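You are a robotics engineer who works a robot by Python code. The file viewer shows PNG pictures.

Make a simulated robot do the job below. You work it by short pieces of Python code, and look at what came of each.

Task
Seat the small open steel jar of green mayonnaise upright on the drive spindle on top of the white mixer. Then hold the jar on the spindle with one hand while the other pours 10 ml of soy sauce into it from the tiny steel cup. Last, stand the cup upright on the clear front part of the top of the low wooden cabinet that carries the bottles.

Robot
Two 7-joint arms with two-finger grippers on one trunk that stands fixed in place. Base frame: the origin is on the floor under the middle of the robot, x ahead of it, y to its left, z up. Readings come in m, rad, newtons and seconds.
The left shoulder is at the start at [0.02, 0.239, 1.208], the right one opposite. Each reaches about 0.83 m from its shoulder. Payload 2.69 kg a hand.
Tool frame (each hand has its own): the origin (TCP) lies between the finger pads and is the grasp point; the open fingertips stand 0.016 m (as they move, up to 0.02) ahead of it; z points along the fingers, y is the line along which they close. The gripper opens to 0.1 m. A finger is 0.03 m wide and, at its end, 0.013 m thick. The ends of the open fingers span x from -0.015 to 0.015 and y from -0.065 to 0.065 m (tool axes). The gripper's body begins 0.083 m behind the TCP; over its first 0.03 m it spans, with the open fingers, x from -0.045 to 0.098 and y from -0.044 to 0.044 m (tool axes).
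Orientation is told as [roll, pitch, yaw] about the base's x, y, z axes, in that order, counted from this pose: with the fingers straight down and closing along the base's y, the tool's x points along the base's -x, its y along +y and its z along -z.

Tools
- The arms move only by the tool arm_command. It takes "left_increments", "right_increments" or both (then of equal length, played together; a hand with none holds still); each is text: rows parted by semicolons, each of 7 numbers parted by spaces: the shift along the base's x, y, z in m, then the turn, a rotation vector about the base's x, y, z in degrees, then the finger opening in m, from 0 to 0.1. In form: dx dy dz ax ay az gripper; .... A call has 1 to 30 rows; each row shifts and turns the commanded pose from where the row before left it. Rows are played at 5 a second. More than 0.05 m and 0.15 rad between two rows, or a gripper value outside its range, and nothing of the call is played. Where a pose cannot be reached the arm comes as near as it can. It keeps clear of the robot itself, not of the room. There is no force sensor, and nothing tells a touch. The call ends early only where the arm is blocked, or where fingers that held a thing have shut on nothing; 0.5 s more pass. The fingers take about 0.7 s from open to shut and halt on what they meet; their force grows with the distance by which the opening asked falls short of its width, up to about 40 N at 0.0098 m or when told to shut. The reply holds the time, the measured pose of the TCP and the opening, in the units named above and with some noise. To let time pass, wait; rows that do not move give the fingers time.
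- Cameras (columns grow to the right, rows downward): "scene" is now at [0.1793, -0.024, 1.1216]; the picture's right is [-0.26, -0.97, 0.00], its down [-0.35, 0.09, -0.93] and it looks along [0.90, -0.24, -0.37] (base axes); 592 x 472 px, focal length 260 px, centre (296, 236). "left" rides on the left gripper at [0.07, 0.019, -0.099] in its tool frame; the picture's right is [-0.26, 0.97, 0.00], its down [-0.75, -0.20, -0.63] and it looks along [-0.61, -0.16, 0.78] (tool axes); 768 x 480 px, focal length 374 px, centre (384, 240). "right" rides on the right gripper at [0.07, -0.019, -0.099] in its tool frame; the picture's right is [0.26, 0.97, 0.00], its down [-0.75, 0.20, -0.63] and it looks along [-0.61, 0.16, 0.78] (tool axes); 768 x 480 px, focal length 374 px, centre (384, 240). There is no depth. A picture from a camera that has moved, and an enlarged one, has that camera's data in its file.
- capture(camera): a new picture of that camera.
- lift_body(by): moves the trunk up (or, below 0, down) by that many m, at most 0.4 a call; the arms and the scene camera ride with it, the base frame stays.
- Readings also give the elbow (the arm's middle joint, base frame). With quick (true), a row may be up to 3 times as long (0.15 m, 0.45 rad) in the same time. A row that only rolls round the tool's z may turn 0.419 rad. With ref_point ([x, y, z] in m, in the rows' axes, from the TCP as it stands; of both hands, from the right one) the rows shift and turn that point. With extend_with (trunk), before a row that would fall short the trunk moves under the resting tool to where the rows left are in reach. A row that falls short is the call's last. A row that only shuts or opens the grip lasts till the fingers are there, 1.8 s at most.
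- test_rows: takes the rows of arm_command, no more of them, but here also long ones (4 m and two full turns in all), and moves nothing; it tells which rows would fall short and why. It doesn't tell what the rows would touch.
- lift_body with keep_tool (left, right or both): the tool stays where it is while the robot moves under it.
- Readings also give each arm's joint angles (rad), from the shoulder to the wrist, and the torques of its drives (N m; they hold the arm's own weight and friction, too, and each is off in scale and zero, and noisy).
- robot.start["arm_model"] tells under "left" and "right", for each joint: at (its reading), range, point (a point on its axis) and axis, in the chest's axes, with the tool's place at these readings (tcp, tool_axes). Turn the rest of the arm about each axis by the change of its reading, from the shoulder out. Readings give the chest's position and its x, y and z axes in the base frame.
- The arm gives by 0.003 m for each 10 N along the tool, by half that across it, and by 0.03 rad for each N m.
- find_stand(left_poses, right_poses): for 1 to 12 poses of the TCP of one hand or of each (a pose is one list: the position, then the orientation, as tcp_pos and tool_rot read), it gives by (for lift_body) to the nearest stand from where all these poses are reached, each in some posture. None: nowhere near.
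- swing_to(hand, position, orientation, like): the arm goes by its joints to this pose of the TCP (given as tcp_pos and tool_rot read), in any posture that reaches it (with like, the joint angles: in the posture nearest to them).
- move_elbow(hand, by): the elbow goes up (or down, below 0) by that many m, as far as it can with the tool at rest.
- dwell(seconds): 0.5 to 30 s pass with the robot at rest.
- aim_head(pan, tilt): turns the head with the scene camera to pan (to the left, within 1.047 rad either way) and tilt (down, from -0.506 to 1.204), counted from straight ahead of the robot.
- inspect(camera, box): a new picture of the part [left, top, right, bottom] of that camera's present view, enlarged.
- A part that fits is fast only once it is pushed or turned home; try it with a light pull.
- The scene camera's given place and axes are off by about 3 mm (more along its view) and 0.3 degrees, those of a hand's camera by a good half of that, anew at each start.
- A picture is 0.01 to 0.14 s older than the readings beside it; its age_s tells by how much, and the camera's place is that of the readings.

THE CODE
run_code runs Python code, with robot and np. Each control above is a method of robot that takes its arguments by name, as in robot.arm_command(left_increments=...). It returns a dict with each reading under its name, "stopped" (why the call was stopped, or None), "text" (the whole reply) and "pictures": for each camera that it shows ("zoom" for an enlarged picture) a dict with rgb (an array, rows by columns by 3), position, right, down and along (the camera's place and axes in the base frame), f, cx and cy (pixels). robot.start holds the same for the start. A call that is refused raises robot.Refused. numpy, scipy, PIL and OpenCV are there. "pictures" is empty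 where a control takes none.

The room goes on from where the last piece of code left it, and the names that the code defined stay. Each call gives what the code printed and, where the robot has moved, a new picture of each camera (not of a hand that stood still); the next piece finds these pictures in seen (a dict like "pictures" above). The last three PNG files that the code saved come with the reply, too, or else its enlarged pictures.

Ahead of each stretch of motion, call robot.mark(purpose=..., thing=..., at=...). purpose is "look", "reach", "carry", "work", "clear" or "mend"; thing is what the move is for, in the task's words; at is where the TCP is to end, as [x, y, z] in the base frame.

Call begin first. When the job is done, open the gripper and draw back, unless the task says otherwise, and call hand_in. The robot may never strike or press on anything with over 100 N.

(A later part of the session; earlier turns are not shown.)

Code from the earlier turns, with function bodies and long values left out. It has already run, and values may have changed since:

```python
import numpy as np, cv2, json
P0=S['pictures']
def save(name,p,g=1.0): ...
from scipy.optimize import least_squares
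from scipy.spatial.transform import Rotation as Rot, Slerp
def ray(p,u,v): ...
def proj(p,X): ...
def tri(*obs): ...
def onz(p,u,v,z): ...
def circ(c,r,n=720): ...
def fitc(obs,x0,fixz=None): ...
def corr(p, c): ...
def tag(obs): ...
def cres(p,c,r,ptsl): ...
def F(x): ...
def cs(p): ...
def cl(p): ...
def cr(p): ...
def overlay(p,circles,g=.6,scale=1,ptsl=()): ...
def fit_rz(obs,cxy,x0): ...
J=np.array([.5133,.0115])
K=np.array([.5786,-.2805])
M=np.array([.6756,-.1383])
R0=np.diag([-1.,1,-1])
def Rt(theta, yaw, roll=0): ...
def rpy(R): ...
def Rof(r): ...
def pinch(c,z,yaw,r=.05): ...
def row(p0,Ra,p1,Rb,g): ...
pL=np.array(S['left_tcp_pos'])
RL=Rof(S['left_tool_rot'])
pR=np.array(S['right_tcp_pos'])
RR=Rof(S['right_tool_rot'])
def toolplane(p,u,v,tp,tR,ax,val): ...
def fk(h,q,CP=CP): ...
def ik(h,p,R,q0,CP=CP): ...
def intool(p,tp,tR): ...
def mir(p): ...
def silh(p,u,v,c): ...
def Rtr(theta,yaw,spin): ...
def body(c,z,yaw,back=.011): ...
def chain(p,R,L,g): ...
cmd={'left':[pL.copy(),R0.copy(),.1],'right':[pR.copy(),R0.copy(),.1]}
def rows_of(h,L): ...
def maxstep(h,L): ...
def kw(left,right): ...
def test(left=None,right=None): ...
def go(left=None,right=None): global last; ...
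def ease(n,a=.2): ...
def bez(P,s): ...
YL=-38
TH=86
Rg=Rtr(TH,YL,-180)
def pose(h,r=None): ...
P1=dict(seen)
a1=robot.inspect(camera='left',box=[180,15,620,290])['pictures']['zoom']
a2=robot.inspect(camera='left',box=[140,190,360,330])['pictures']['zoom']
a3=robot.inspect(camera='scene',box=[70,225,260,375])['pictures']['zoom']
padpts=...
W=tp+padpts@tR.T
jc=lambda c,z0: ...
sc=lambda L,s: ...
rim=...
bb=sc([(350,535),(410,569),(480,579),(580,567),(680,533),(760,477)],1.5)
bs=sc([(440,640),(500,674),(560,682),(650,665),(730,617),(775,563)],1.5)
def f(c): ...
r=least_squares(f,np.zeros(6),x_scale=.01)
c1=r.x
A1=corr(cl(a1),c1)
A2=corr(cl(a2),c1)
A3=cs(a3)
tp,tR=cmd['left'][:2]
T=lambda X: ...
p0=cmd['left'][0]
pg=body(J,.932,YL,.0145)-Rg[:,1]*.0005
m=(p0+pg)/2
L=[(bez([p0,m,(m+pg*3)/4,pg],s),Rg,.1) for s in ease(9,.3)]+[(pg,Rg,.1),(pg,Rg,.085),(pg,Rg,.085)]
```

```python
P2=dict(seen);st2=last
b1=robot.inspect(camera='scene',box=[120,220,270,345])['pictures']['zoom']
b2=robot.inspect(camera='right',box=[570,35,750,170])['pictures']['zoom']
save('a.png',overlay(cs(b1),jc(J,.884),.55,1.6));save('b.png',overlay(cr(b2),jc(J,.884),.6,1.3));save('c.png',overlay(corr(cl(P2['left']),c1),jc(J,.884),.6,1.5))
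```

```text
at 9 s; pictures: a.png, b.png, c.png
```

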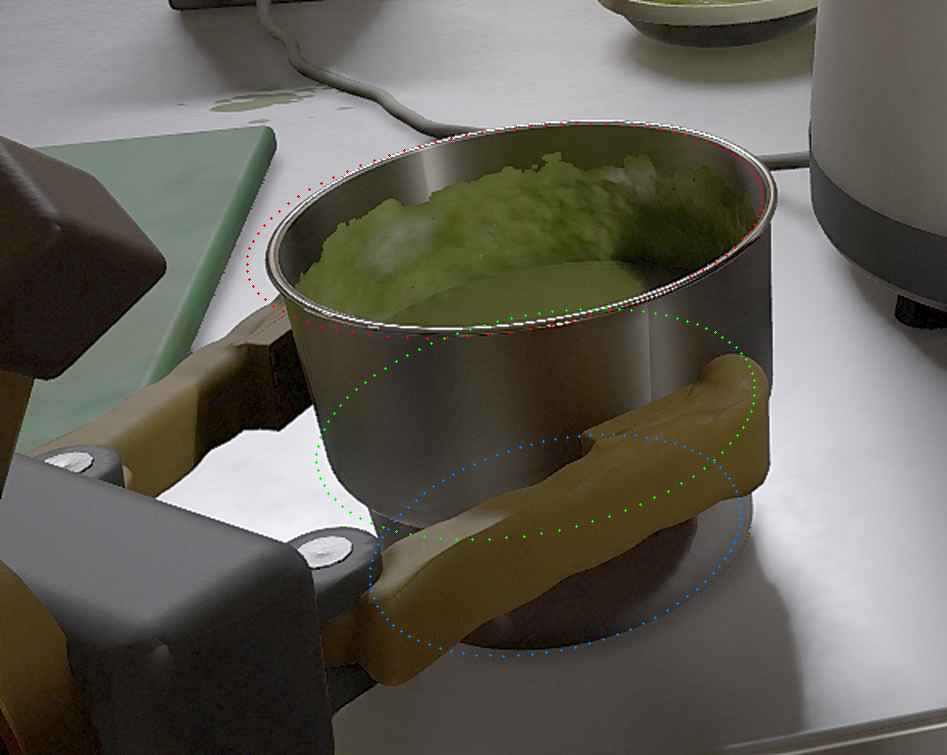

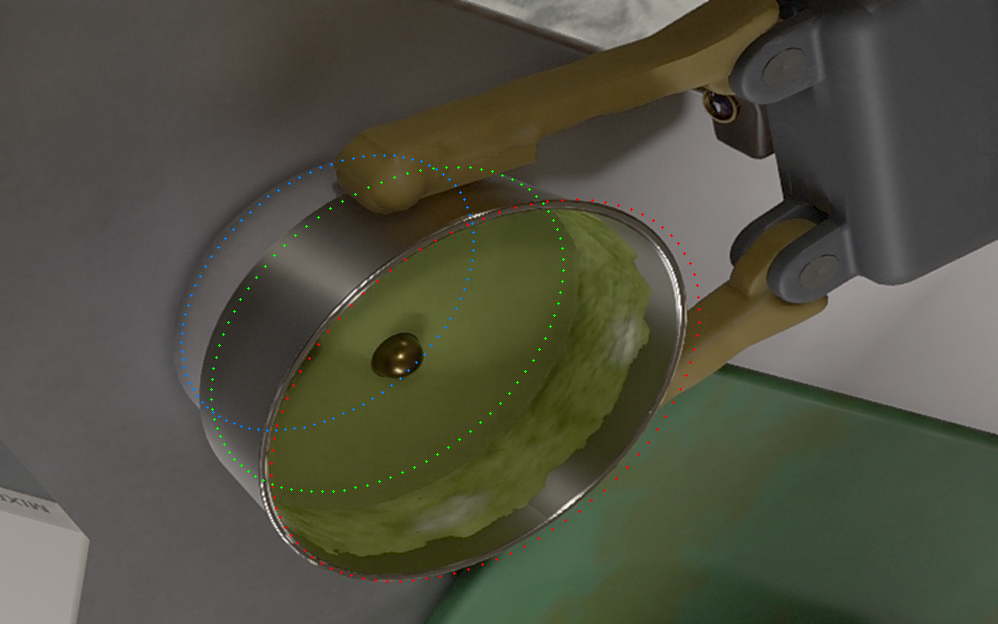

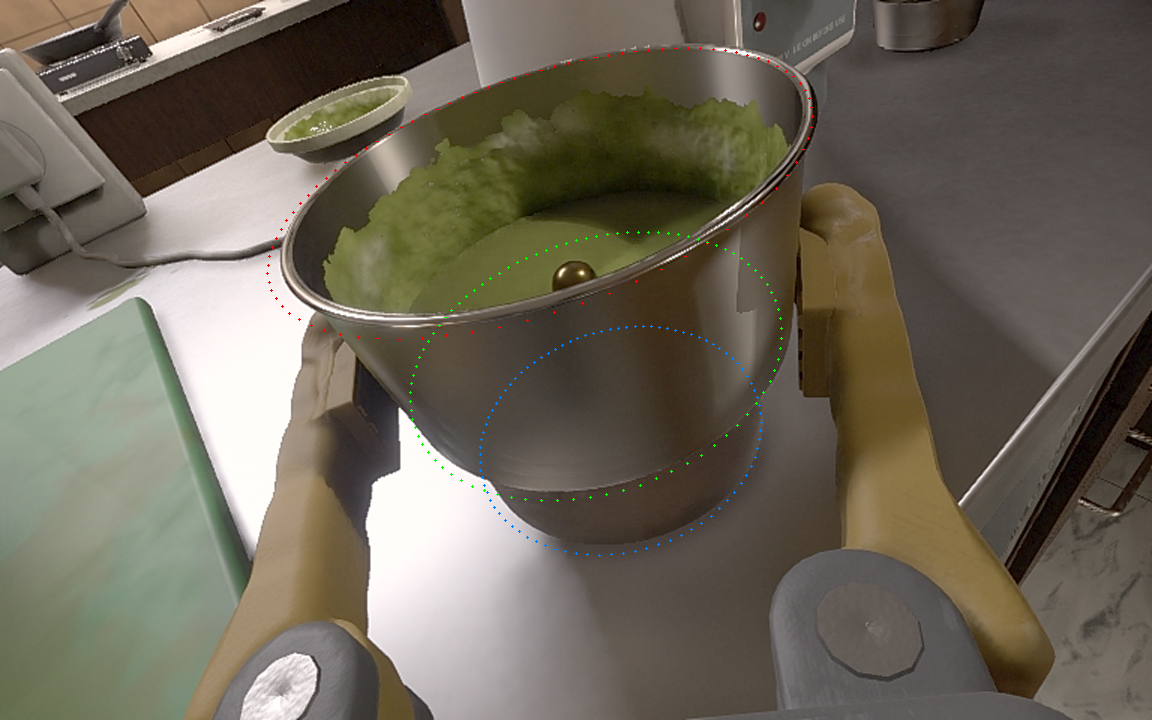

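```python
robot.mark(purpose='carry',thing='small open steel jar of green mayonnaise',at=body(M,1.124,-42,.019).tolist())
p0=cmd['left'][0]
go(left=[(p0+[0,0,.025*s],Rg,.085) for s in ease(4,.4)])
P3=last['pictures']
print(P3.keys())
save('a.png',np.hstack([P2['left']['rgb'][:400,150:620],P3['left']['rgb'][:400,150:620]]),.6)
```

```text
left err [-0.0016  0.0009 -0.0011] [0.3  0.27 0.26]
time_s: 10.2
left_tcp_pos: [0.5006, 0.0217, 0.9559]
left_tool_rot: [-0.016, 1.494, 2.467]
left_opening: 0.0989
left_joint angles: [0.332, 0.506, 2.304, 1.979, -0.206, 0.396, 0.768]
left_joint torques: [10.83, 1.78, 5.29, 8.04, -0.39, -1.35, -0.03]
left_elbow: [0.1327, 0.3759, 0.9402]
right_tcp_pos: [0.4933, -0.3546, 1.3358]
right_tool_rot: [0.002, 0.003, 0.001]
right_opening: 0.0998
right_joint angles: [2.7, 0.164, -0.127, 0.981, -0.089, -1.686, -0.199]
right_joint torques: [14.8, -3.13, 0.77, -5.87, -0.09, -0.11, -0.06]
right_elbow: [0.1853, -0.2954, 1.4826]
left joints allow a turn about the tool's z of: [6.109, -2.967]
trunk travel left (down, up): [-0.434, 0.256]
chest position: [0.0215, -0.0004, 1.2078]
chest axes: [[0.9998, 0.0, -0.0175], [0.0, 1.0, 0.0], [0.0175, 0.0, 0.9998]]
head pan, tilt: [-0.26, 0.358]
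dict_keys([])
Traceback (most recent call last):
  File "code23", line 7, in <module>
    save('a.png',np.hstack([P2['left']['rgb'][:400,150:620],P3['left']['rgb'][:400,150:620]]),.6)
                                                            ~~^^^^^^^^
KeyError: 'left'
at 10 s; pictures: scene, left
```

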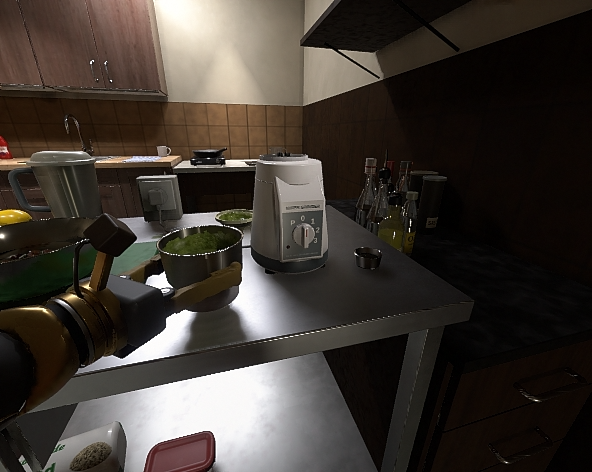

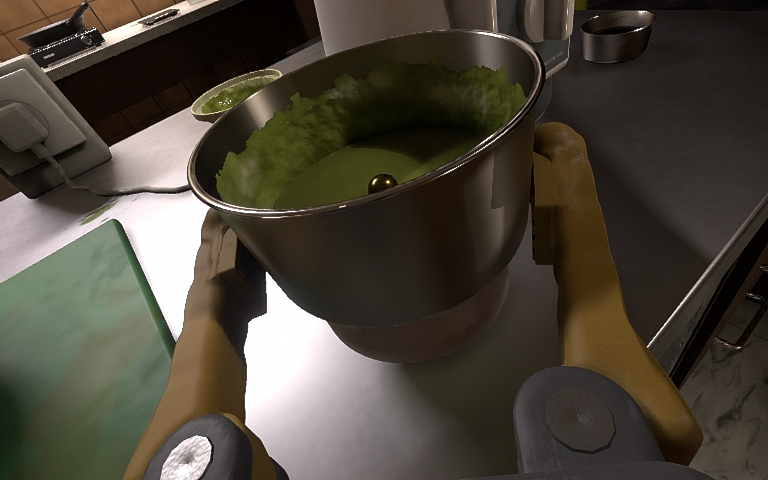

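```python
P3=dict(seen)
rimS=sc([(265,260),(300,308),(430,334),(560,320),(680,285),(750,238),(777,190),(720,135),(590,120),(450,139),(330,189)],1.6)
rimR=sc([(259,470),(300,557),(400,581),(560,518),(650,418),(687,310),(640,218),(560,199),(420,243),(320,325)],1.3)
r=least_squares(lambda x:np.r_[cres(cs(b1),x,.0536,rimS),cres(cr(b2),x,.0536,rimR)],[*J,.969],x_scale=.01);print(r.x,r.fun.round(1))
jar_rim_t=Rg.T@(np.r_[r.x[:2],.969]-pg);jar_bot_t=Rg.T@(np.r_[r.x[:2],.884]-pg);print(jar_rim_t,jar_bot_t)
M=np.array([.676,-.1383])
YM=-48;Rm=Rtr(TH+.3,YM,180)
hov=np.r_[M,1.099]-Rm@jar_bot_t
p0=cmd['left'][0];n=20
sl=Slerp([0,1],Rot.from_matrix([Rg,Rm]))
L2=[(bez([p0,p0+[0,0,.16],p0+[.02,0,.25],hov+[-.02,.02,.045],hov],s),sl(s).as_matrix(),.085) for s in ease(n,.3)]
for p,R,g in L2:
    b=p+R@jar_bot_t;print(b,np.linalg.norm(b[:2]-M).round(3))
Rc=Rt(20,22);pv=np.array([.555,-.298,1.08])
sr=Slerp([0,1],Rot.from_matrix([R0,Rc]))
Rr2=[(pR+(pv-pR)*s,sr(s).as_matrix(),.1-.022*s) for s in ease(n,.3)]
test(left=L2,right=Rr2)
camT=intool(P0['right'],pR,RR)
def camat(cT,p,R):
    q=dict(cT);q['position']=p+R@cT['position']
    for k in('right','down','along'):q[k]=R@cT[k]
    return q
print(proj(camat(camT,pv,Rc),np.array([[*M,1.084],[*M,1.18],[*K,.9]])))
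```

```text
[0.5141 0.0082 0.9692] [-0.1  0.5  0.4 -0.4 -0.2 -0.8  0.1  0.7  0.2 -0.1 -1.2  0.   0.2  0.3  0.5 -0.7  0.   0.5  0.1 -0.4  0.1]
[0.0381 0.0026 0.0146] [-0.0467  0.0026  0.0205]
[0.5141 0.0082 0.9128] 0.218
[0.5141 0.0081 0.924 ] 0.218
[0.5144 0.008  0.9421] 0.218
[0.5153 0.0076 0.966 ] 0.217
[0.5174 0.0064 0.9945] 0.215
[0.5219 0.0036 1.0257] 0.209
[ 0.5292 -0.0017  1.0551] 0.201
[ 0.5392 -0.0095  1.0794] 0.188
[ 0.5519 -0.02    1.0989] 0.171
[ 0.5668 -0.033   1.1134] 0.152
[ 0.5837 -0.0482  1.1232] 0.129
[ 0.6018 -0.0651  1.1285] 0.104
[ 0.6203 -0.0827  1.1295] 0.079
[ 0.6383 -0.1002  1.1266] 0.054
[ 0.6532 -0.1151  1.1209] 0.033
[ 0.6636 -0.1256  1.1143] 0.018
[ 0.6702 -0.1323  1.1081] 0.008
[ 0.6738 -0.136   1.1032] 0.003
[ 0.6755 -0.1378  1.1001] 0.001
[ 0.676  -0.1383  1.099 ] 0.0
left (20, np.float64(0.0316), np.float64(0.012))
right (20, np.float64(0.0192), np.float64(0.037))
every row is in reach
[[460.2451 379.0078]
 [462.8912 541.8623]
 [409.4862  19.5859]]
at 10 s; pictures: scene
```

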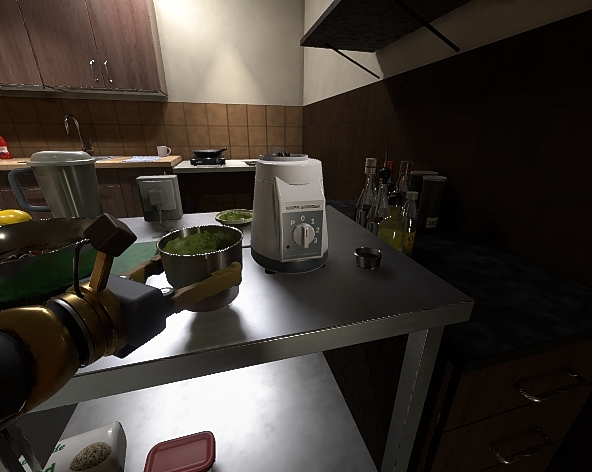

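```python
Rc=Rt(20,30);pv=np.array([.556,-.300,1.07])
sr=Slerp([0,1],Rot.from_matrix([R0,Rc]))
Rr2=[(pR+(pv-pR)*s,sr(s).as_matrix(),.1-.022*s) for s in ease(n,.3)]
robot.mark(purpose='carry',thing='small open steel jar of green mayonnaise',at=(hov-[0,0,.023]).tolist())
go(left=L2,right=Rr2)
```

```text
left err [-0.0025 -0.0007 -0.0013] [ 0.21 -0.14 -0.34]
right err [-0.0013 -0.0003  0.0005] [ 0.33 -0.14 -0.07]
time_s: 15.3
left_tcp_pos: [0.6638, -0.1243, 1.1456]
left_tool_rot: [-0.066, 1.505, 2.232]
left_opening: 0.0989
left_joint angles: [1.25, 0.161, 1.967, 1.288, 0.581, 0.326, 0.548]
left_joint torques: [19.98, -0.85, 8.45, 3.8, -0.28, -1.55, -0.05]
left_elbow: [0.3314, 0.2606, 1.115]
right_tcp_pos: [0.5547, -0.3003, 1.0705]
right_tool_rot: [0.004, -0.354, 0.521]
right_opening: 0.0779
right_joint angles: [2.515, 0.363, 0.066, 1.642, -0.173, -0.578, -0.602]
right_joint torques: [16.87, -3.21, 2.7, -4.69, 0.02, 0.26, 0.0]
right_elbow: [0.2189, -0.3538, 1.4357]
left joints allow a turn about the tool's z of: [5.76, -3.316]
right joints allow a turn about the tool's z of: [4.363, -2.967]
trunk travel left (down, up): [-0.434, 0.256]
chest position: [0.0208, -0.0002, 1.2058]
chest axes: [[0.9998, 0.0, -0.0176], [0.0, 1.0, 0.0001], [0.0176, -0.0001, 0.9998]]
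head pan, tilt: [-0.26, 0.358]
at 15 s; pictures: scene, right, left
```

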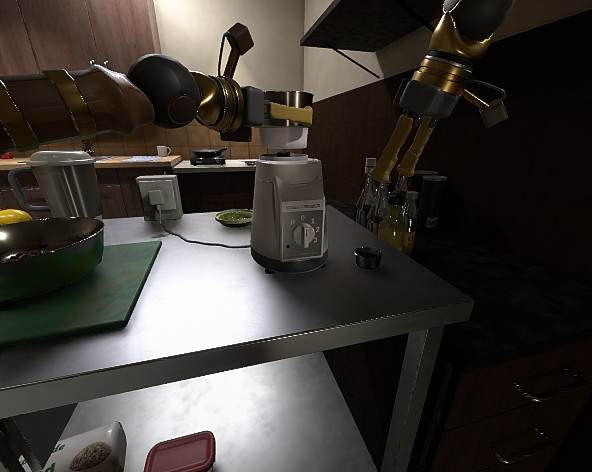

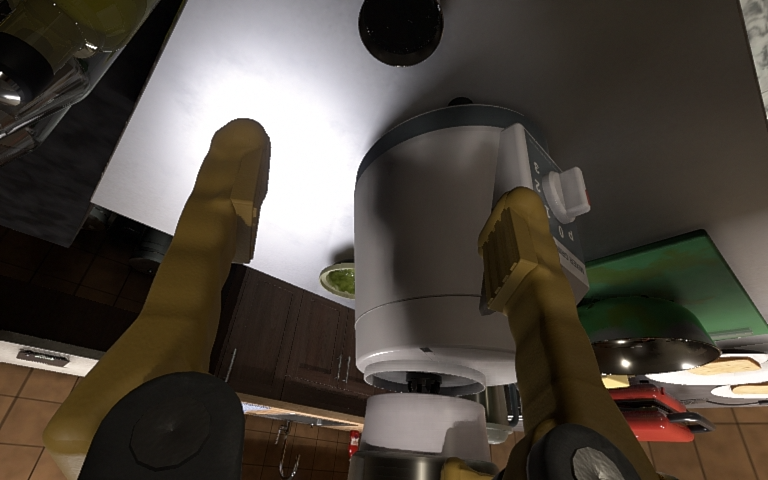

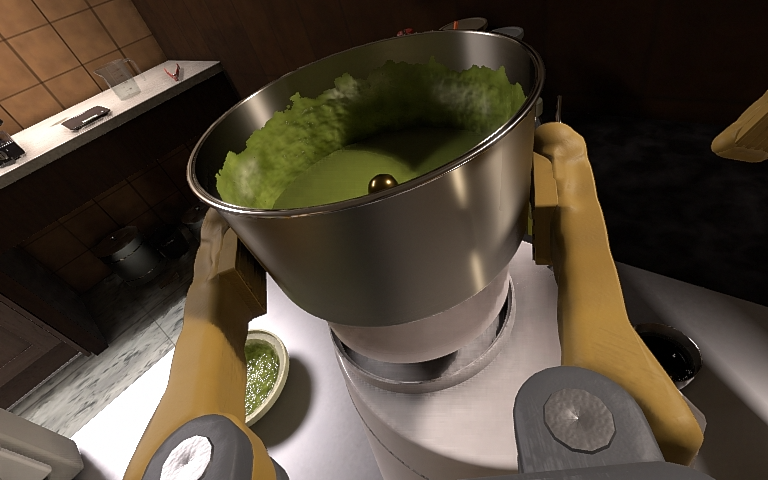

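```python
P4=dict(seen);st4=last
d1=robot.inspect(camera='scene',box=[240,88,330,168])['pictures']['zoom']
d2=robot.inspect(camera='right',box=[335,345,515,465])['pictures']['zoom']
d3=robot.inspect(camera='left',box=[305,255,545,405])['pictures']['zoom']
ov=[([*M,1.0841],.0447),([*M,1.098],.0425),([*M,1.183],.0536)]
save('a.png',overlay(cs(d1),ov,.7,2));save('b.png',overlay(cr(d2),ov,.6,1.5));save('c.png',overlay(corr(cl(d3),c1),ov,.8,1.5))
```

```text
at 15 s; pictures: a.png, b.png, c.png
```

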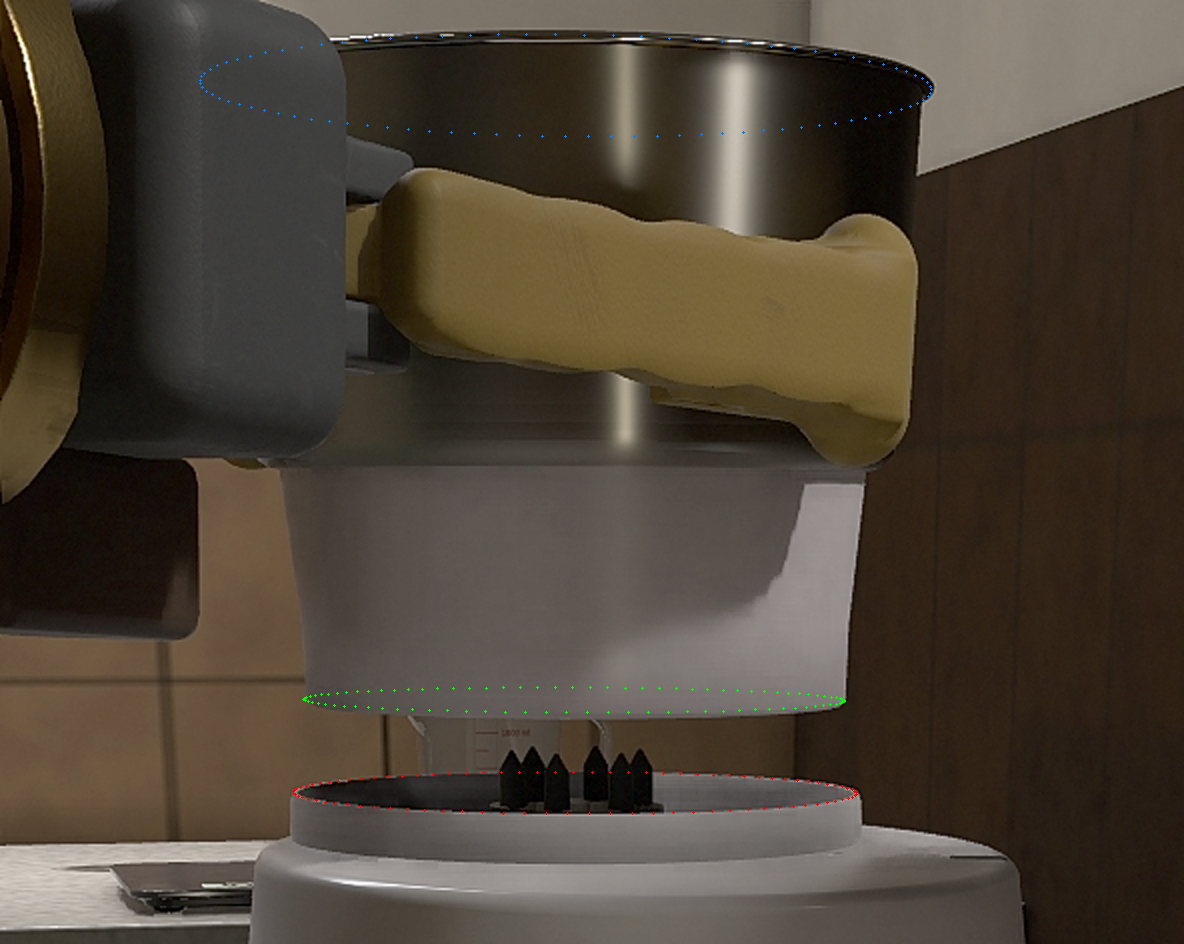

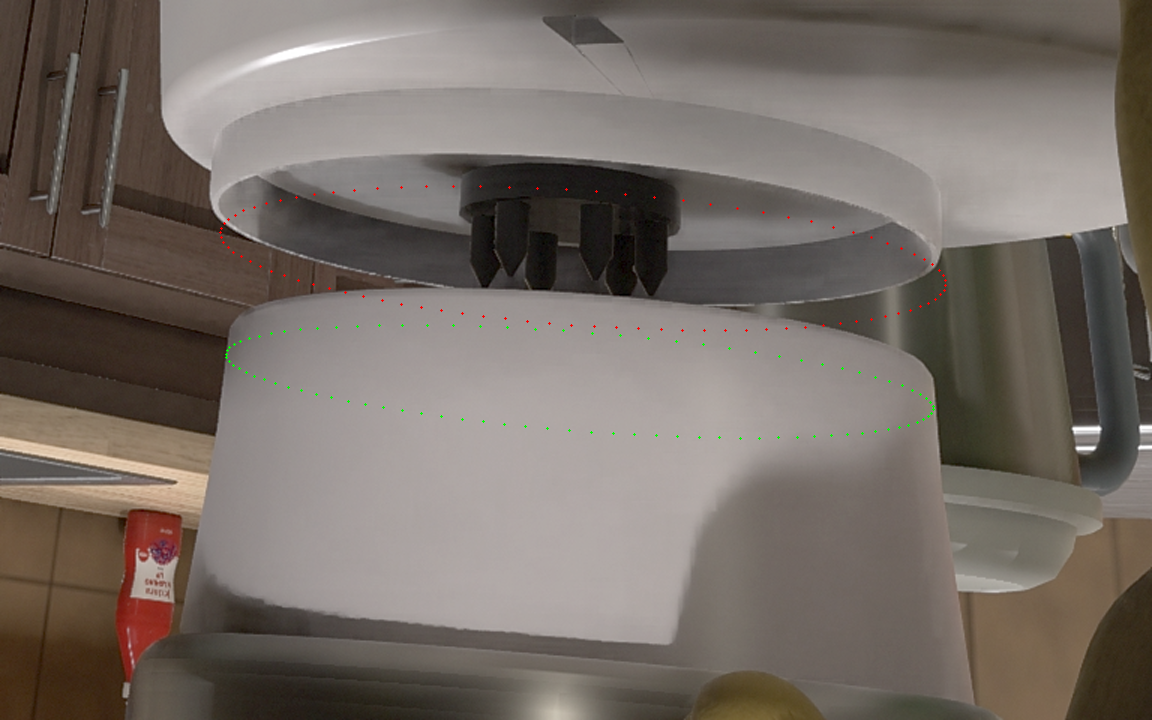

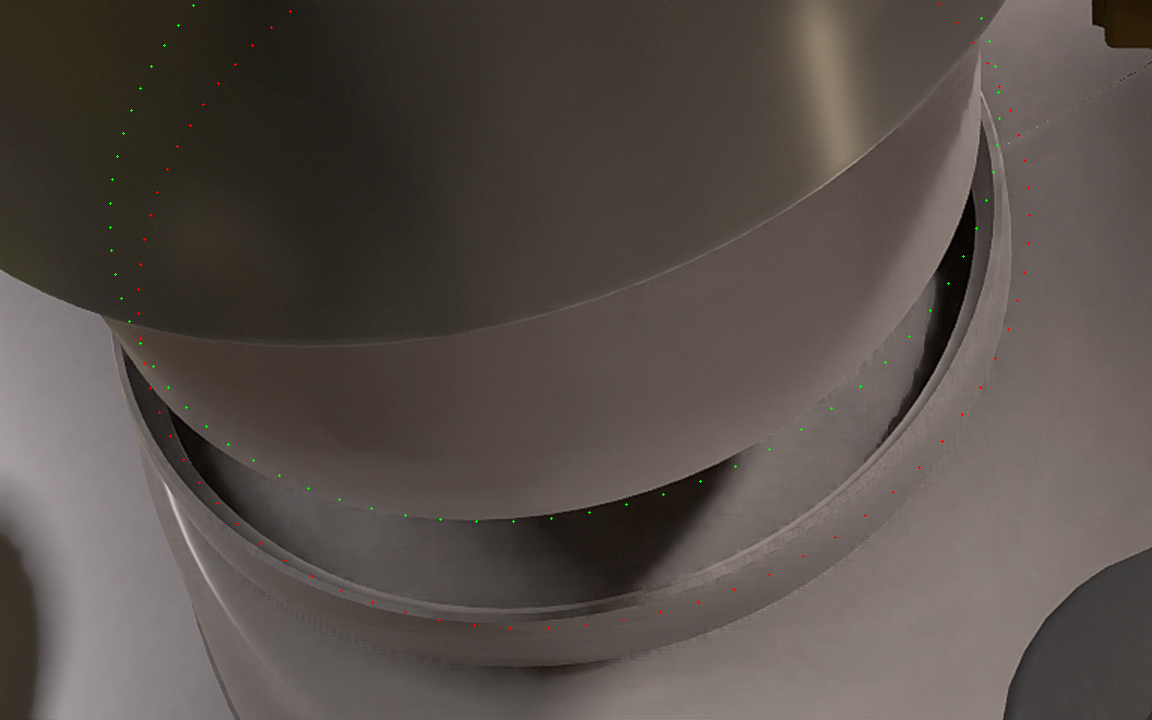

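```python
p0=cmd['left'][0];seat=p0+[.0012,0,-.023]
robot.mark(purpose='carry',thing='small open steel jar of green mayonnaise',at=seat.tolist())
L=[(p0+[.0012*min(1,s*3),0,-.023*s],Rm,.085) for s in ease(9,.4)]
go(left=L)
e1=robot.inspect(camera='scene',box=[240,95,330,175])['pictures']['zoom']
e2=robot.inspect(camera='right',box=[335,345,515,465])['pictures']['zoom']
e3=robot.inspect(camera='left',box=[305,255,545,405])['pictures']['zoom']
ov=[([*M,1.0841],.0447),([*M,1.1108],.0483),([*M,1.161],.0536)]
save('a.png',overlay(cs(e1),ov,.7,2));save('b.png',overlay(cr(e2),[],.6,1.5));save('c.png',overlay(corr(cl(e3),c1),[],.8,1.5))
```

```text
left err [-0.0025 -0.0009  0.0084] [ 0.07 -1.1  -0.25]
time_s: 17.2
left_tcp_pos: [0.665, -0.1245, 1.1323]
left_tool_rot: [-0.28, 1.516, 2.02]
left_opening: 0.0984
left_joint angles: [1.21, 0.15, 1.977, 1.265, 0.55, 0.29, 0.525]
left_joint torques: [11.5, 1.08, 3.54, 1.66, 0.44, 0.54, 0.33]
left_elbow: [0.328, 0.2595, 1.1069]
right_tcp_pos: [0.5539, -0.3005, 1.0705]
right_tool_rot: [0.002, -0.354, 0.521]
right_opening: 0.0779
right_joint angles: [2.513, 0.363, 0.066, 1.641, -0.173, -0.578, -0.602]
right_joint torques: [15.93, -3.42, 2.89, -5.09, 0.02, 0.2, -0.03]
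right_elbow: [0.2189, -0.3538, 1.4357]
left joints allow a turn about the tool's z of: [6.109, -3.316]
trunk travel left (down, up): [-0.434, 0.256]
chest position: [0.0191, -0.0007, 1.2071]
chest axes: [[0.9999, 0.0, -0.0165], [0.0, 1.0, 0.0], [0.0165, 0.0, 0.9999]]
head pan, tilt: [-0.26, 0.358]
at 17 s; pictures: scene, left, a.png, b.png, c.png
```

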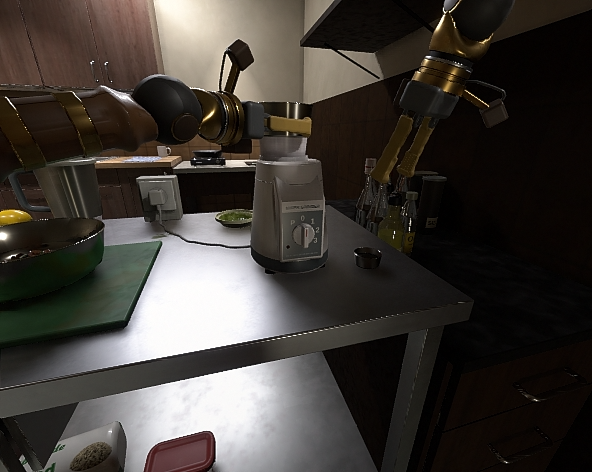

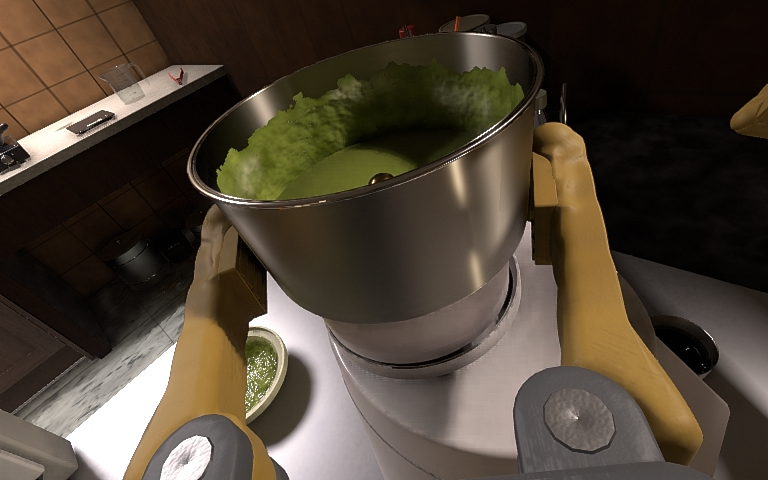

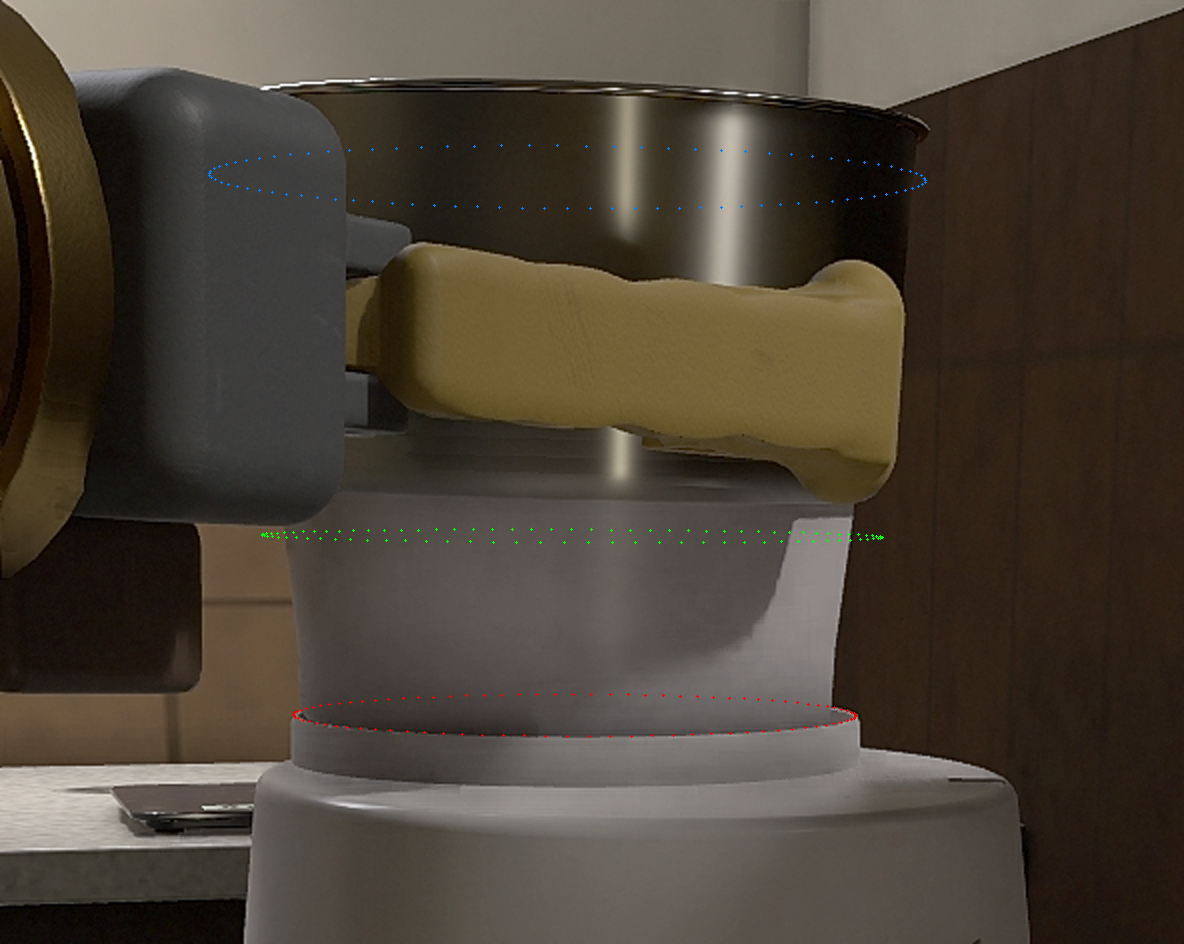

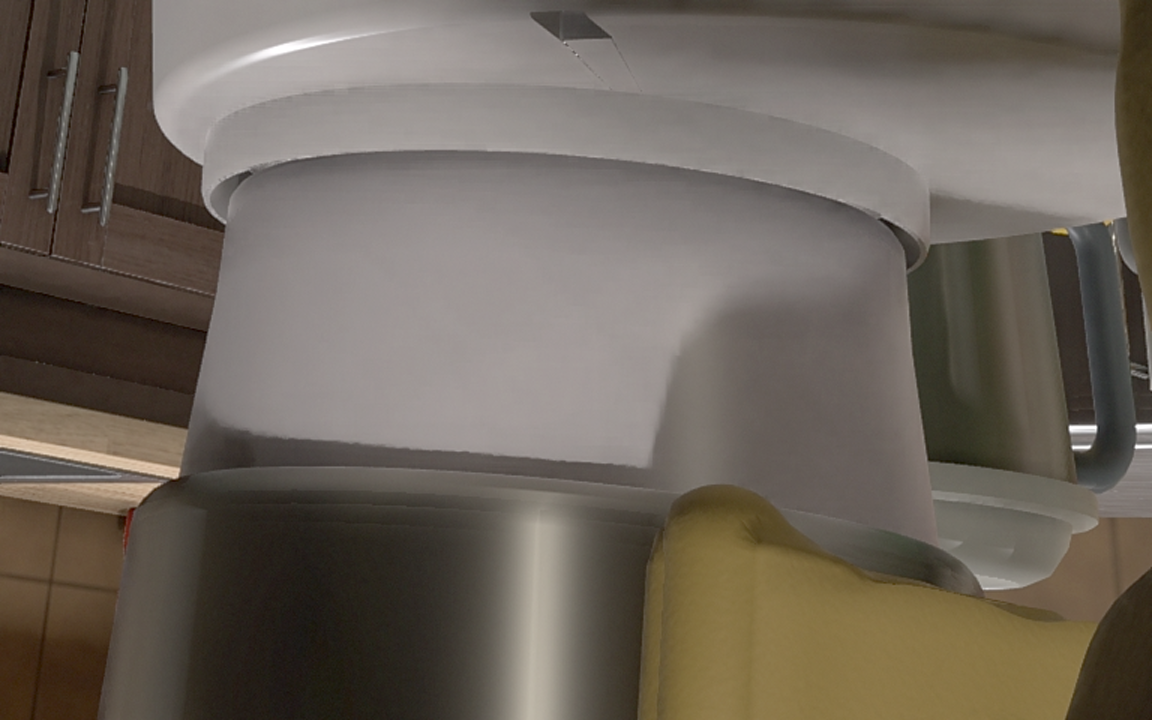

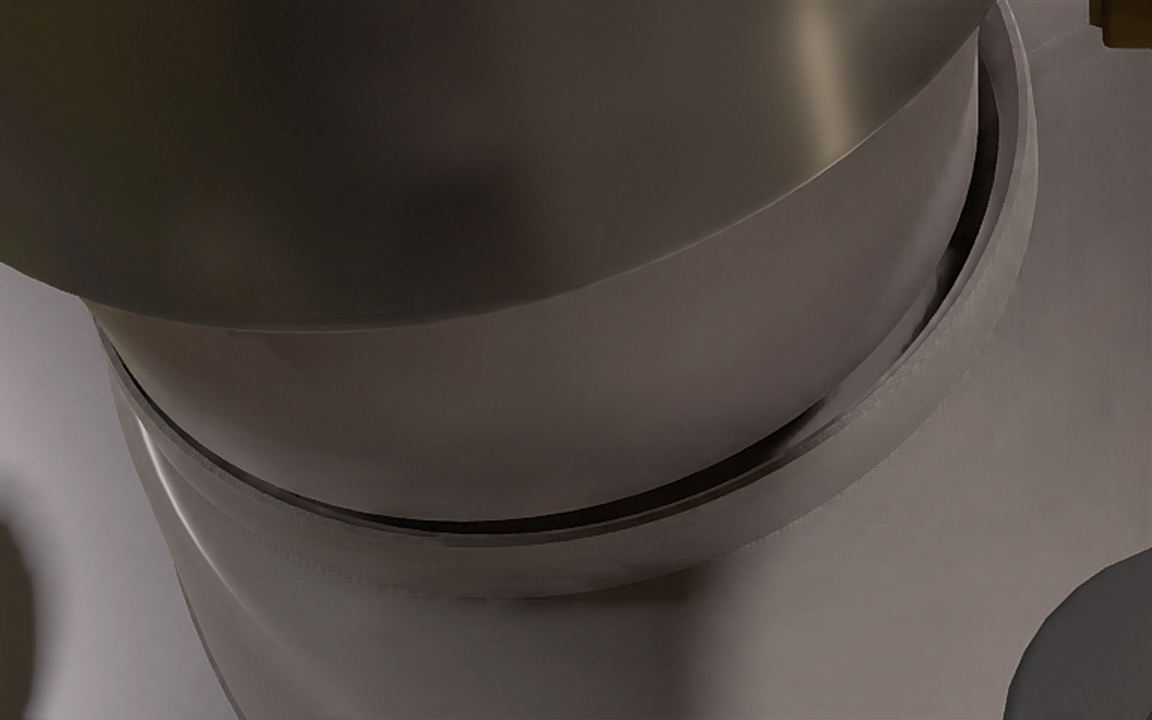

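```python
P5=dict(seen);st5=last
def up(p,box,s,g=.6):
    im=(255*(p['rgb']/255.)**g).astype(np.uint8)[box[1]:box[3],box[0]:box[2]]
    return cv2.resize(im,None,fx=s,fy=s,interpolation=cv2.INTER_CUBIC)
# edge-based pose fit of a body of revolution
def circ3(c,ax,r,n=180):
    ax=ax/np.linalg.norm(ax);e1=np.cross([0,1,0],ax);e1/=np.linalg.norm(e1);e2=np.cross(ax,e1)
    t=np.linspace(0,2*np.pi,n);return c+r*(np.outer(np.cos(t),e1)+np.outer(np.sin(t),e2))
def cres3(p,c,ax,r,ptsl):
    q=proj(p,circ3(c,ax,r,1500));dist=np.linalg.norm(c-p['position']);out=[]
    for pt in ptsl:
        i=np.argmin(np.linalg.norm(q[:-1]-pt,axis=1)); t=q[i+1]-q[i];t/=np.linalg.norm(t);e=pt-q[i]
        out.append((t[0]*e[1]-t[1]*e[0])/p['f']*dist*1000)
    return out
bx=[170,15,560,385]
save('a.png',up(P4['left'],bx,3));save('b.png',up(P5['left'],bx,3))
```

```text
at 17 s; pictures: a.png, b.png
```

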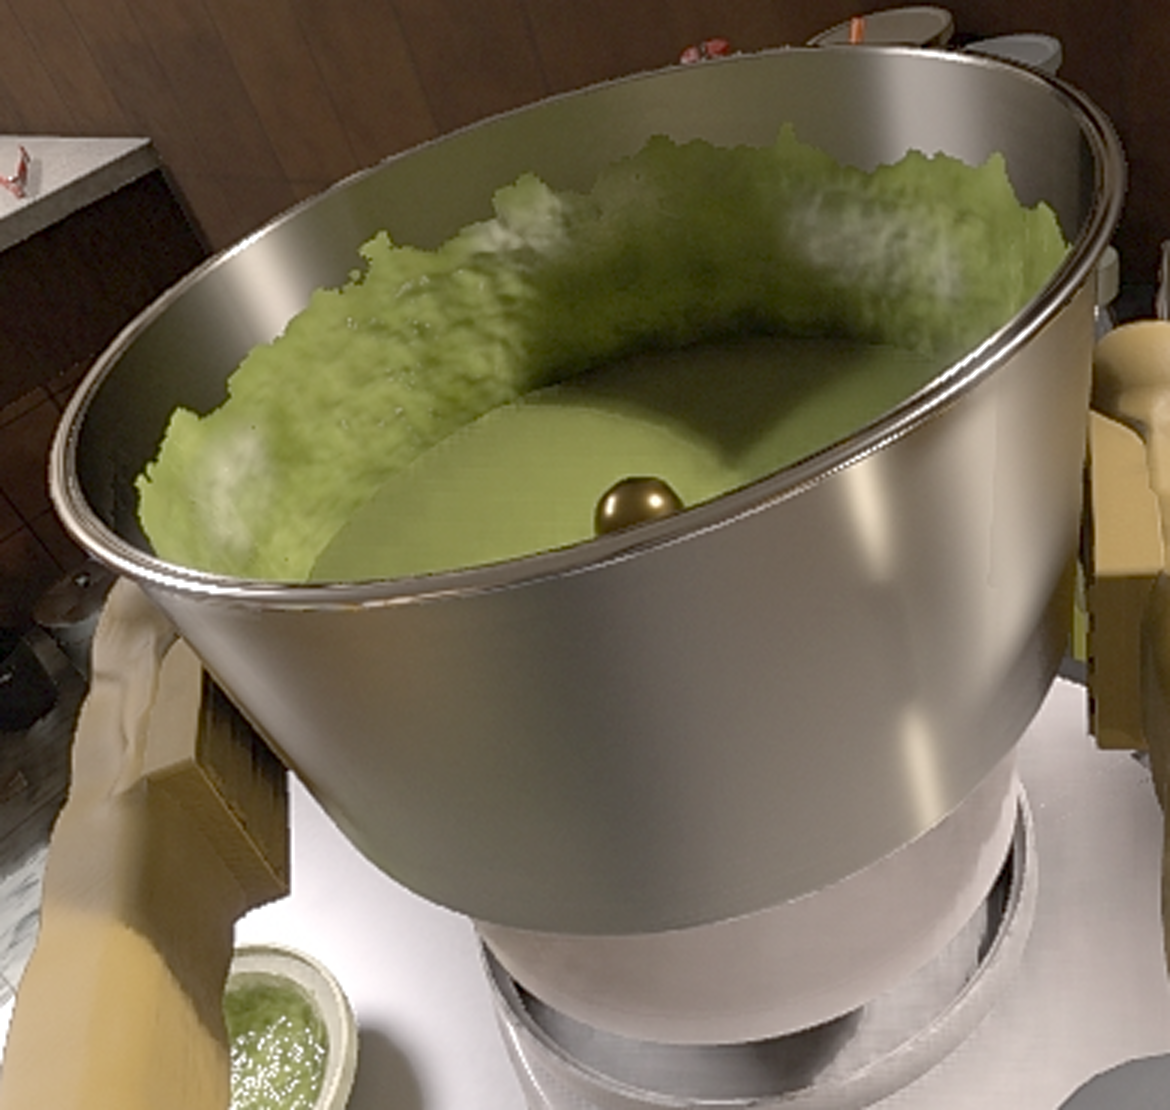

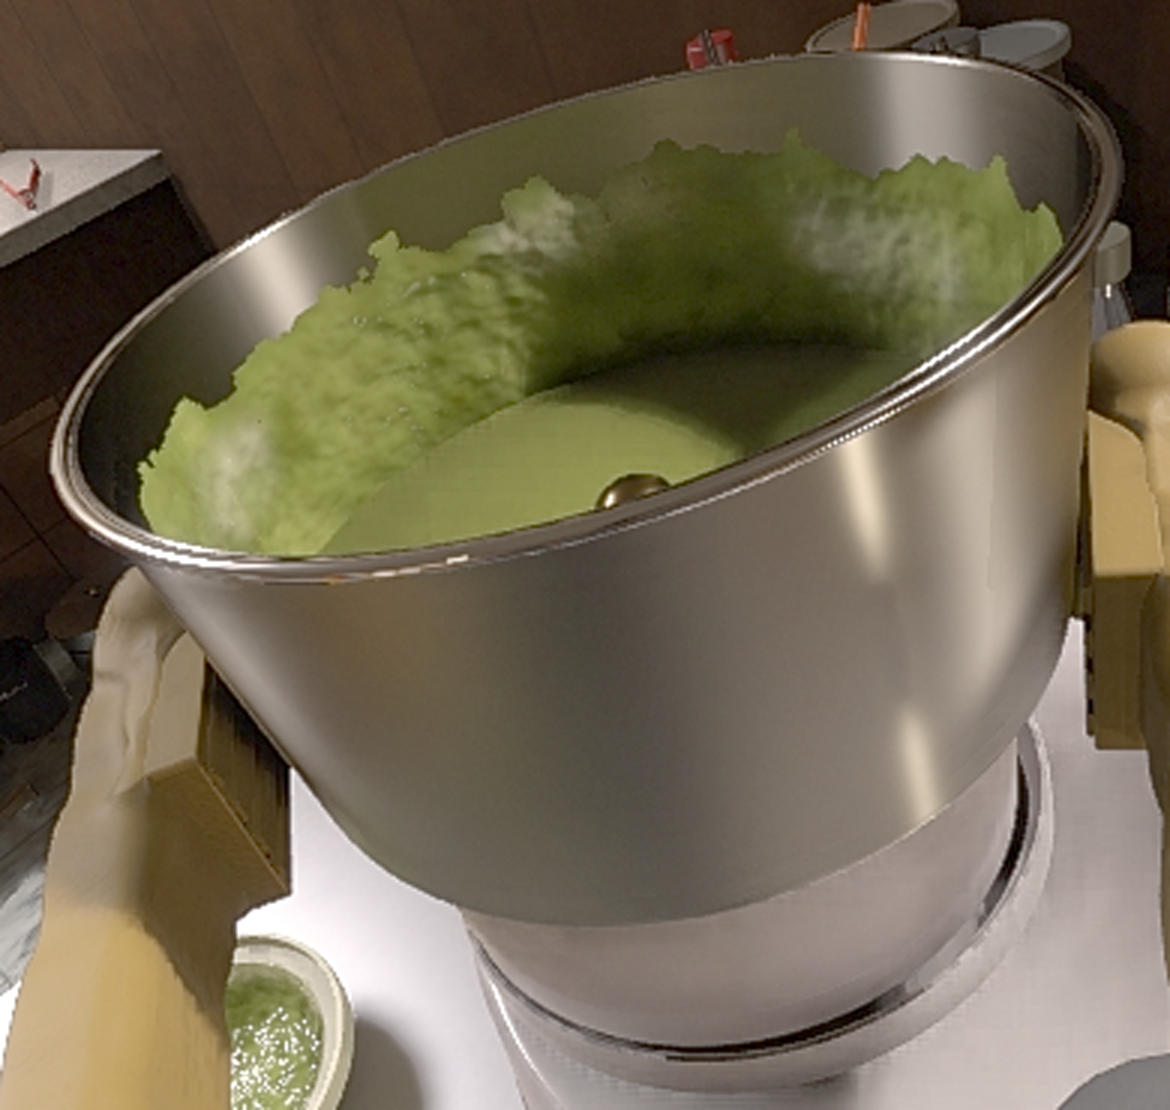

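```python
uc=lambda L:[(170+u/3,15+v/3) for u,v in L]
rim4=uc([(49,475),(100,561),(200,600),(330,612),(600,561),(800,492),(1000,366),(1100,262),(1127,180),(1080,92),(880,46),(600,87),(400,157),(200,267),(90,375)])
rim5=uc([(51,458),(100,540),(200,574),(330,584),(600,540),(800,472),(1000,349),(1100,245),(1122,170),(1080,94),(890,52),(600,91),(400,158),(200,266),(90,367)])
bb4=uc([(480,917),(600,936),(750,914),(900,845),(1000,768)]);bb5=uc([(480,912),(600,926),(750,902),(900,836),(1000,757)])
bs4=sc([(200,432),(320,494),(470,520),(650,490),(800,418),(920,295)],1.5);bs5=sc([(200,440),(320,499),(460,521),(650,492),(800,417),(920,292)],1.5)
rg4=sc([(130,420),(230,535),(380,608),(510,622),(680,590),(850,495),(970,330),(1003,200)],1.5)
rg5=sc([(115,375),(230,478),(380,537),(490,548),(680,515),(850,430),(990,255),(1028,110)],1.5)
Z=np.array([0,0,1.])
def ff(x):
    c=x[:6];b=np.array([*M,1.097]);P=corr(cl(P4['left']),c);D=corr(cl(d3),c)
    return np.r_[cres3(P,b+.0845*Z,Z,x[6],rim4),cres3(P,b+x[7]*Z,Z,.0483,bb4),cres3(D,b,Z,.0422,bs4),c/np.r_[[.004]*3,[.003]*3]*.3,(x[6]-.0536)*1000,(x[7]-.0348)*300]
r=least_squares(ff,np.r_[np.zeros(6),.0536,.0348],x_scale=.01);x4=r.x;print(x4,r.fun.round(1))
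P=corr(cl(P4['left']),x4[:6]);D=corr(cl(d3),x4[:6])
def fj(rim,bb,bs):
    def f(x):
        b=x[:3];a=np.r_[x[3:],1];a/=np.linalg.norm(a)
        return np.r_[cres3(P,b+.0845*a,a,x4[6],rim),cres3(P,b+x4[7]*a,a,.0483,bb),cres3(D,b,a,.0422,bs)]
    r=least_squares(f,np.r_[M,1.097,0,0],x_scale=.01);return r.x
j4=fj(rim4,bb4,bs4);j5=fj(rim5,bb5,bs5);print(j4,j5,j5-j4,np.degrees(j5[3:]-j4[3:]))
for rg in(rg4,rg5):
    r=least_squares(lambda x:cres3(D,x,Z,.045,rg),np.r_[M,1.085],x_scale=.01);print('ring in hover-camera frame',r.x,r.fun.round(1))
```

```text
[-0.0068  0.0049 -0.0025  0.     -0.0003  0.0007  0.0537  0.0346] [ 0.2 -0.3 -0.1  0.4 -0.2  0.4 -0.1  0.  -0.2 -0.1 -0.1 -0.1  0.   0.4  0.2 -0.1  0.1 -0.1 -0.3  0.5 -0.1 -0.3  0.1 -0.   0.2 -0.1 -0.5  0.4 -0.2  0.  -0.
  0.1  0.1 -0.1]
[ 0.6761 -0.1383  1.097  -0.0014 -0.0002] [ 0.6763 -0.1375  1.0971  0.0045 -0.0222] [ 0.0002  0.0008  0.0001  0.0059 -0.022 ] [ 0.3374 -1.2603]
ring in hover-camera frame [ 0.6778 -0.1383  1.0831] [ 0.2 -0.3  0.   0.1  0.1  0.1 -0.4  0.2]
ring in hover-camera frame [ 0.6755 -0.1392  1.097 ] [ 0.3 -0.4 -0.1  0.   0.1  0.4 -0.3  0. ]
at 17 s; pictures: none, as the robot has not moved
```

```python
p0,Ra=cmd['left'][:2]
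b0=p0+Ra@jar_bot_t
L=[]
for s in ease(6,.4):
    R=Rot.from_rotvec(np.array([-.022,-.005,0])*s).as_matrix()@Ra
    L.append((b0+[0,-.0013*s*s,.0125*s]-R@jar_bot_t,R,.085))
robot.mark(purpose='mend',thing='small open steel jar of green mayonnaise',at=L[-1][0].tolist())
go(left=L)
def shots(z):
    e1=robot.inspect(camera='scene',box=[240,95,330,175])['pictures']['zoom']
    e2=robot.inspect(camera='right',box=[335,345,515,465])['pictures']['zoom']
    e3=robot.inspect(camera='left',box=[305,255,545,405])['pictures']['zoom']
    ov=[([*M,1.0841],.0447),([*M,z+.0348],.0483),([*M,z+.086],.0536)]
    save('a.png',overlay(cs(e1),ov,.7,2));save('b.png',overlay(cr(e2),[],.6,1.5));save('c.png',overlay(corr(cl(e3),c1),[],.8,1.5))
    return e1,e2,e3
E=shots(1.086)
```

```text
left err [-0.0033  0.0001 -0.0011] [ 0.29  0.11 -0.26]
time_s: 19.3
left_tcp_pos: [0.6639, -0.1238, 1.1349]
left_tool_rot: [0.18, 1.52, 2.479]
left_opening: 0.0981
left_joint angles: [1.211, 0.154, 1.984, 1.274, 0.56, 0.293, 0.539]
left_joint torques: [19.65, -1.5, 8.58, 4.35, -0.3, -1.56, 0.01]
left_elbow: [0.3263, 0.2651, 1.1064]
right_tcp_pos: [0.5554, -0.2997, 1.0706]
right_tool_rot: [0.004, -0.352, 0.521]
right_opening: 0.0779
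right_joint angles: [2.515, 0.363, 0.066, 1.642, -0.173, -0.578, -0.602]
right_joint torques: [16.06, -3.44, 2.9, -4.85, 0.01, 0.17, -0.01]
right_elbow: [0.2189, -0.3538, 1.4357]
left joints allow a turn about the tool's z of: [6.109, -3.316]
trunk travel left (down, up): [-0.434, 0.256]
chest position: [0.0219, 0.001, 1.2061]
chest axes: [[0.9998, 0.0, -0.0177], [0.0, 1.0, 0.0001], [0.0177, -0.0001, 0.9998]]
head pan, tilt: [-0.26, 0.358]
at 19 s; pictures: scene, left, a.png, b.png, c.png
```

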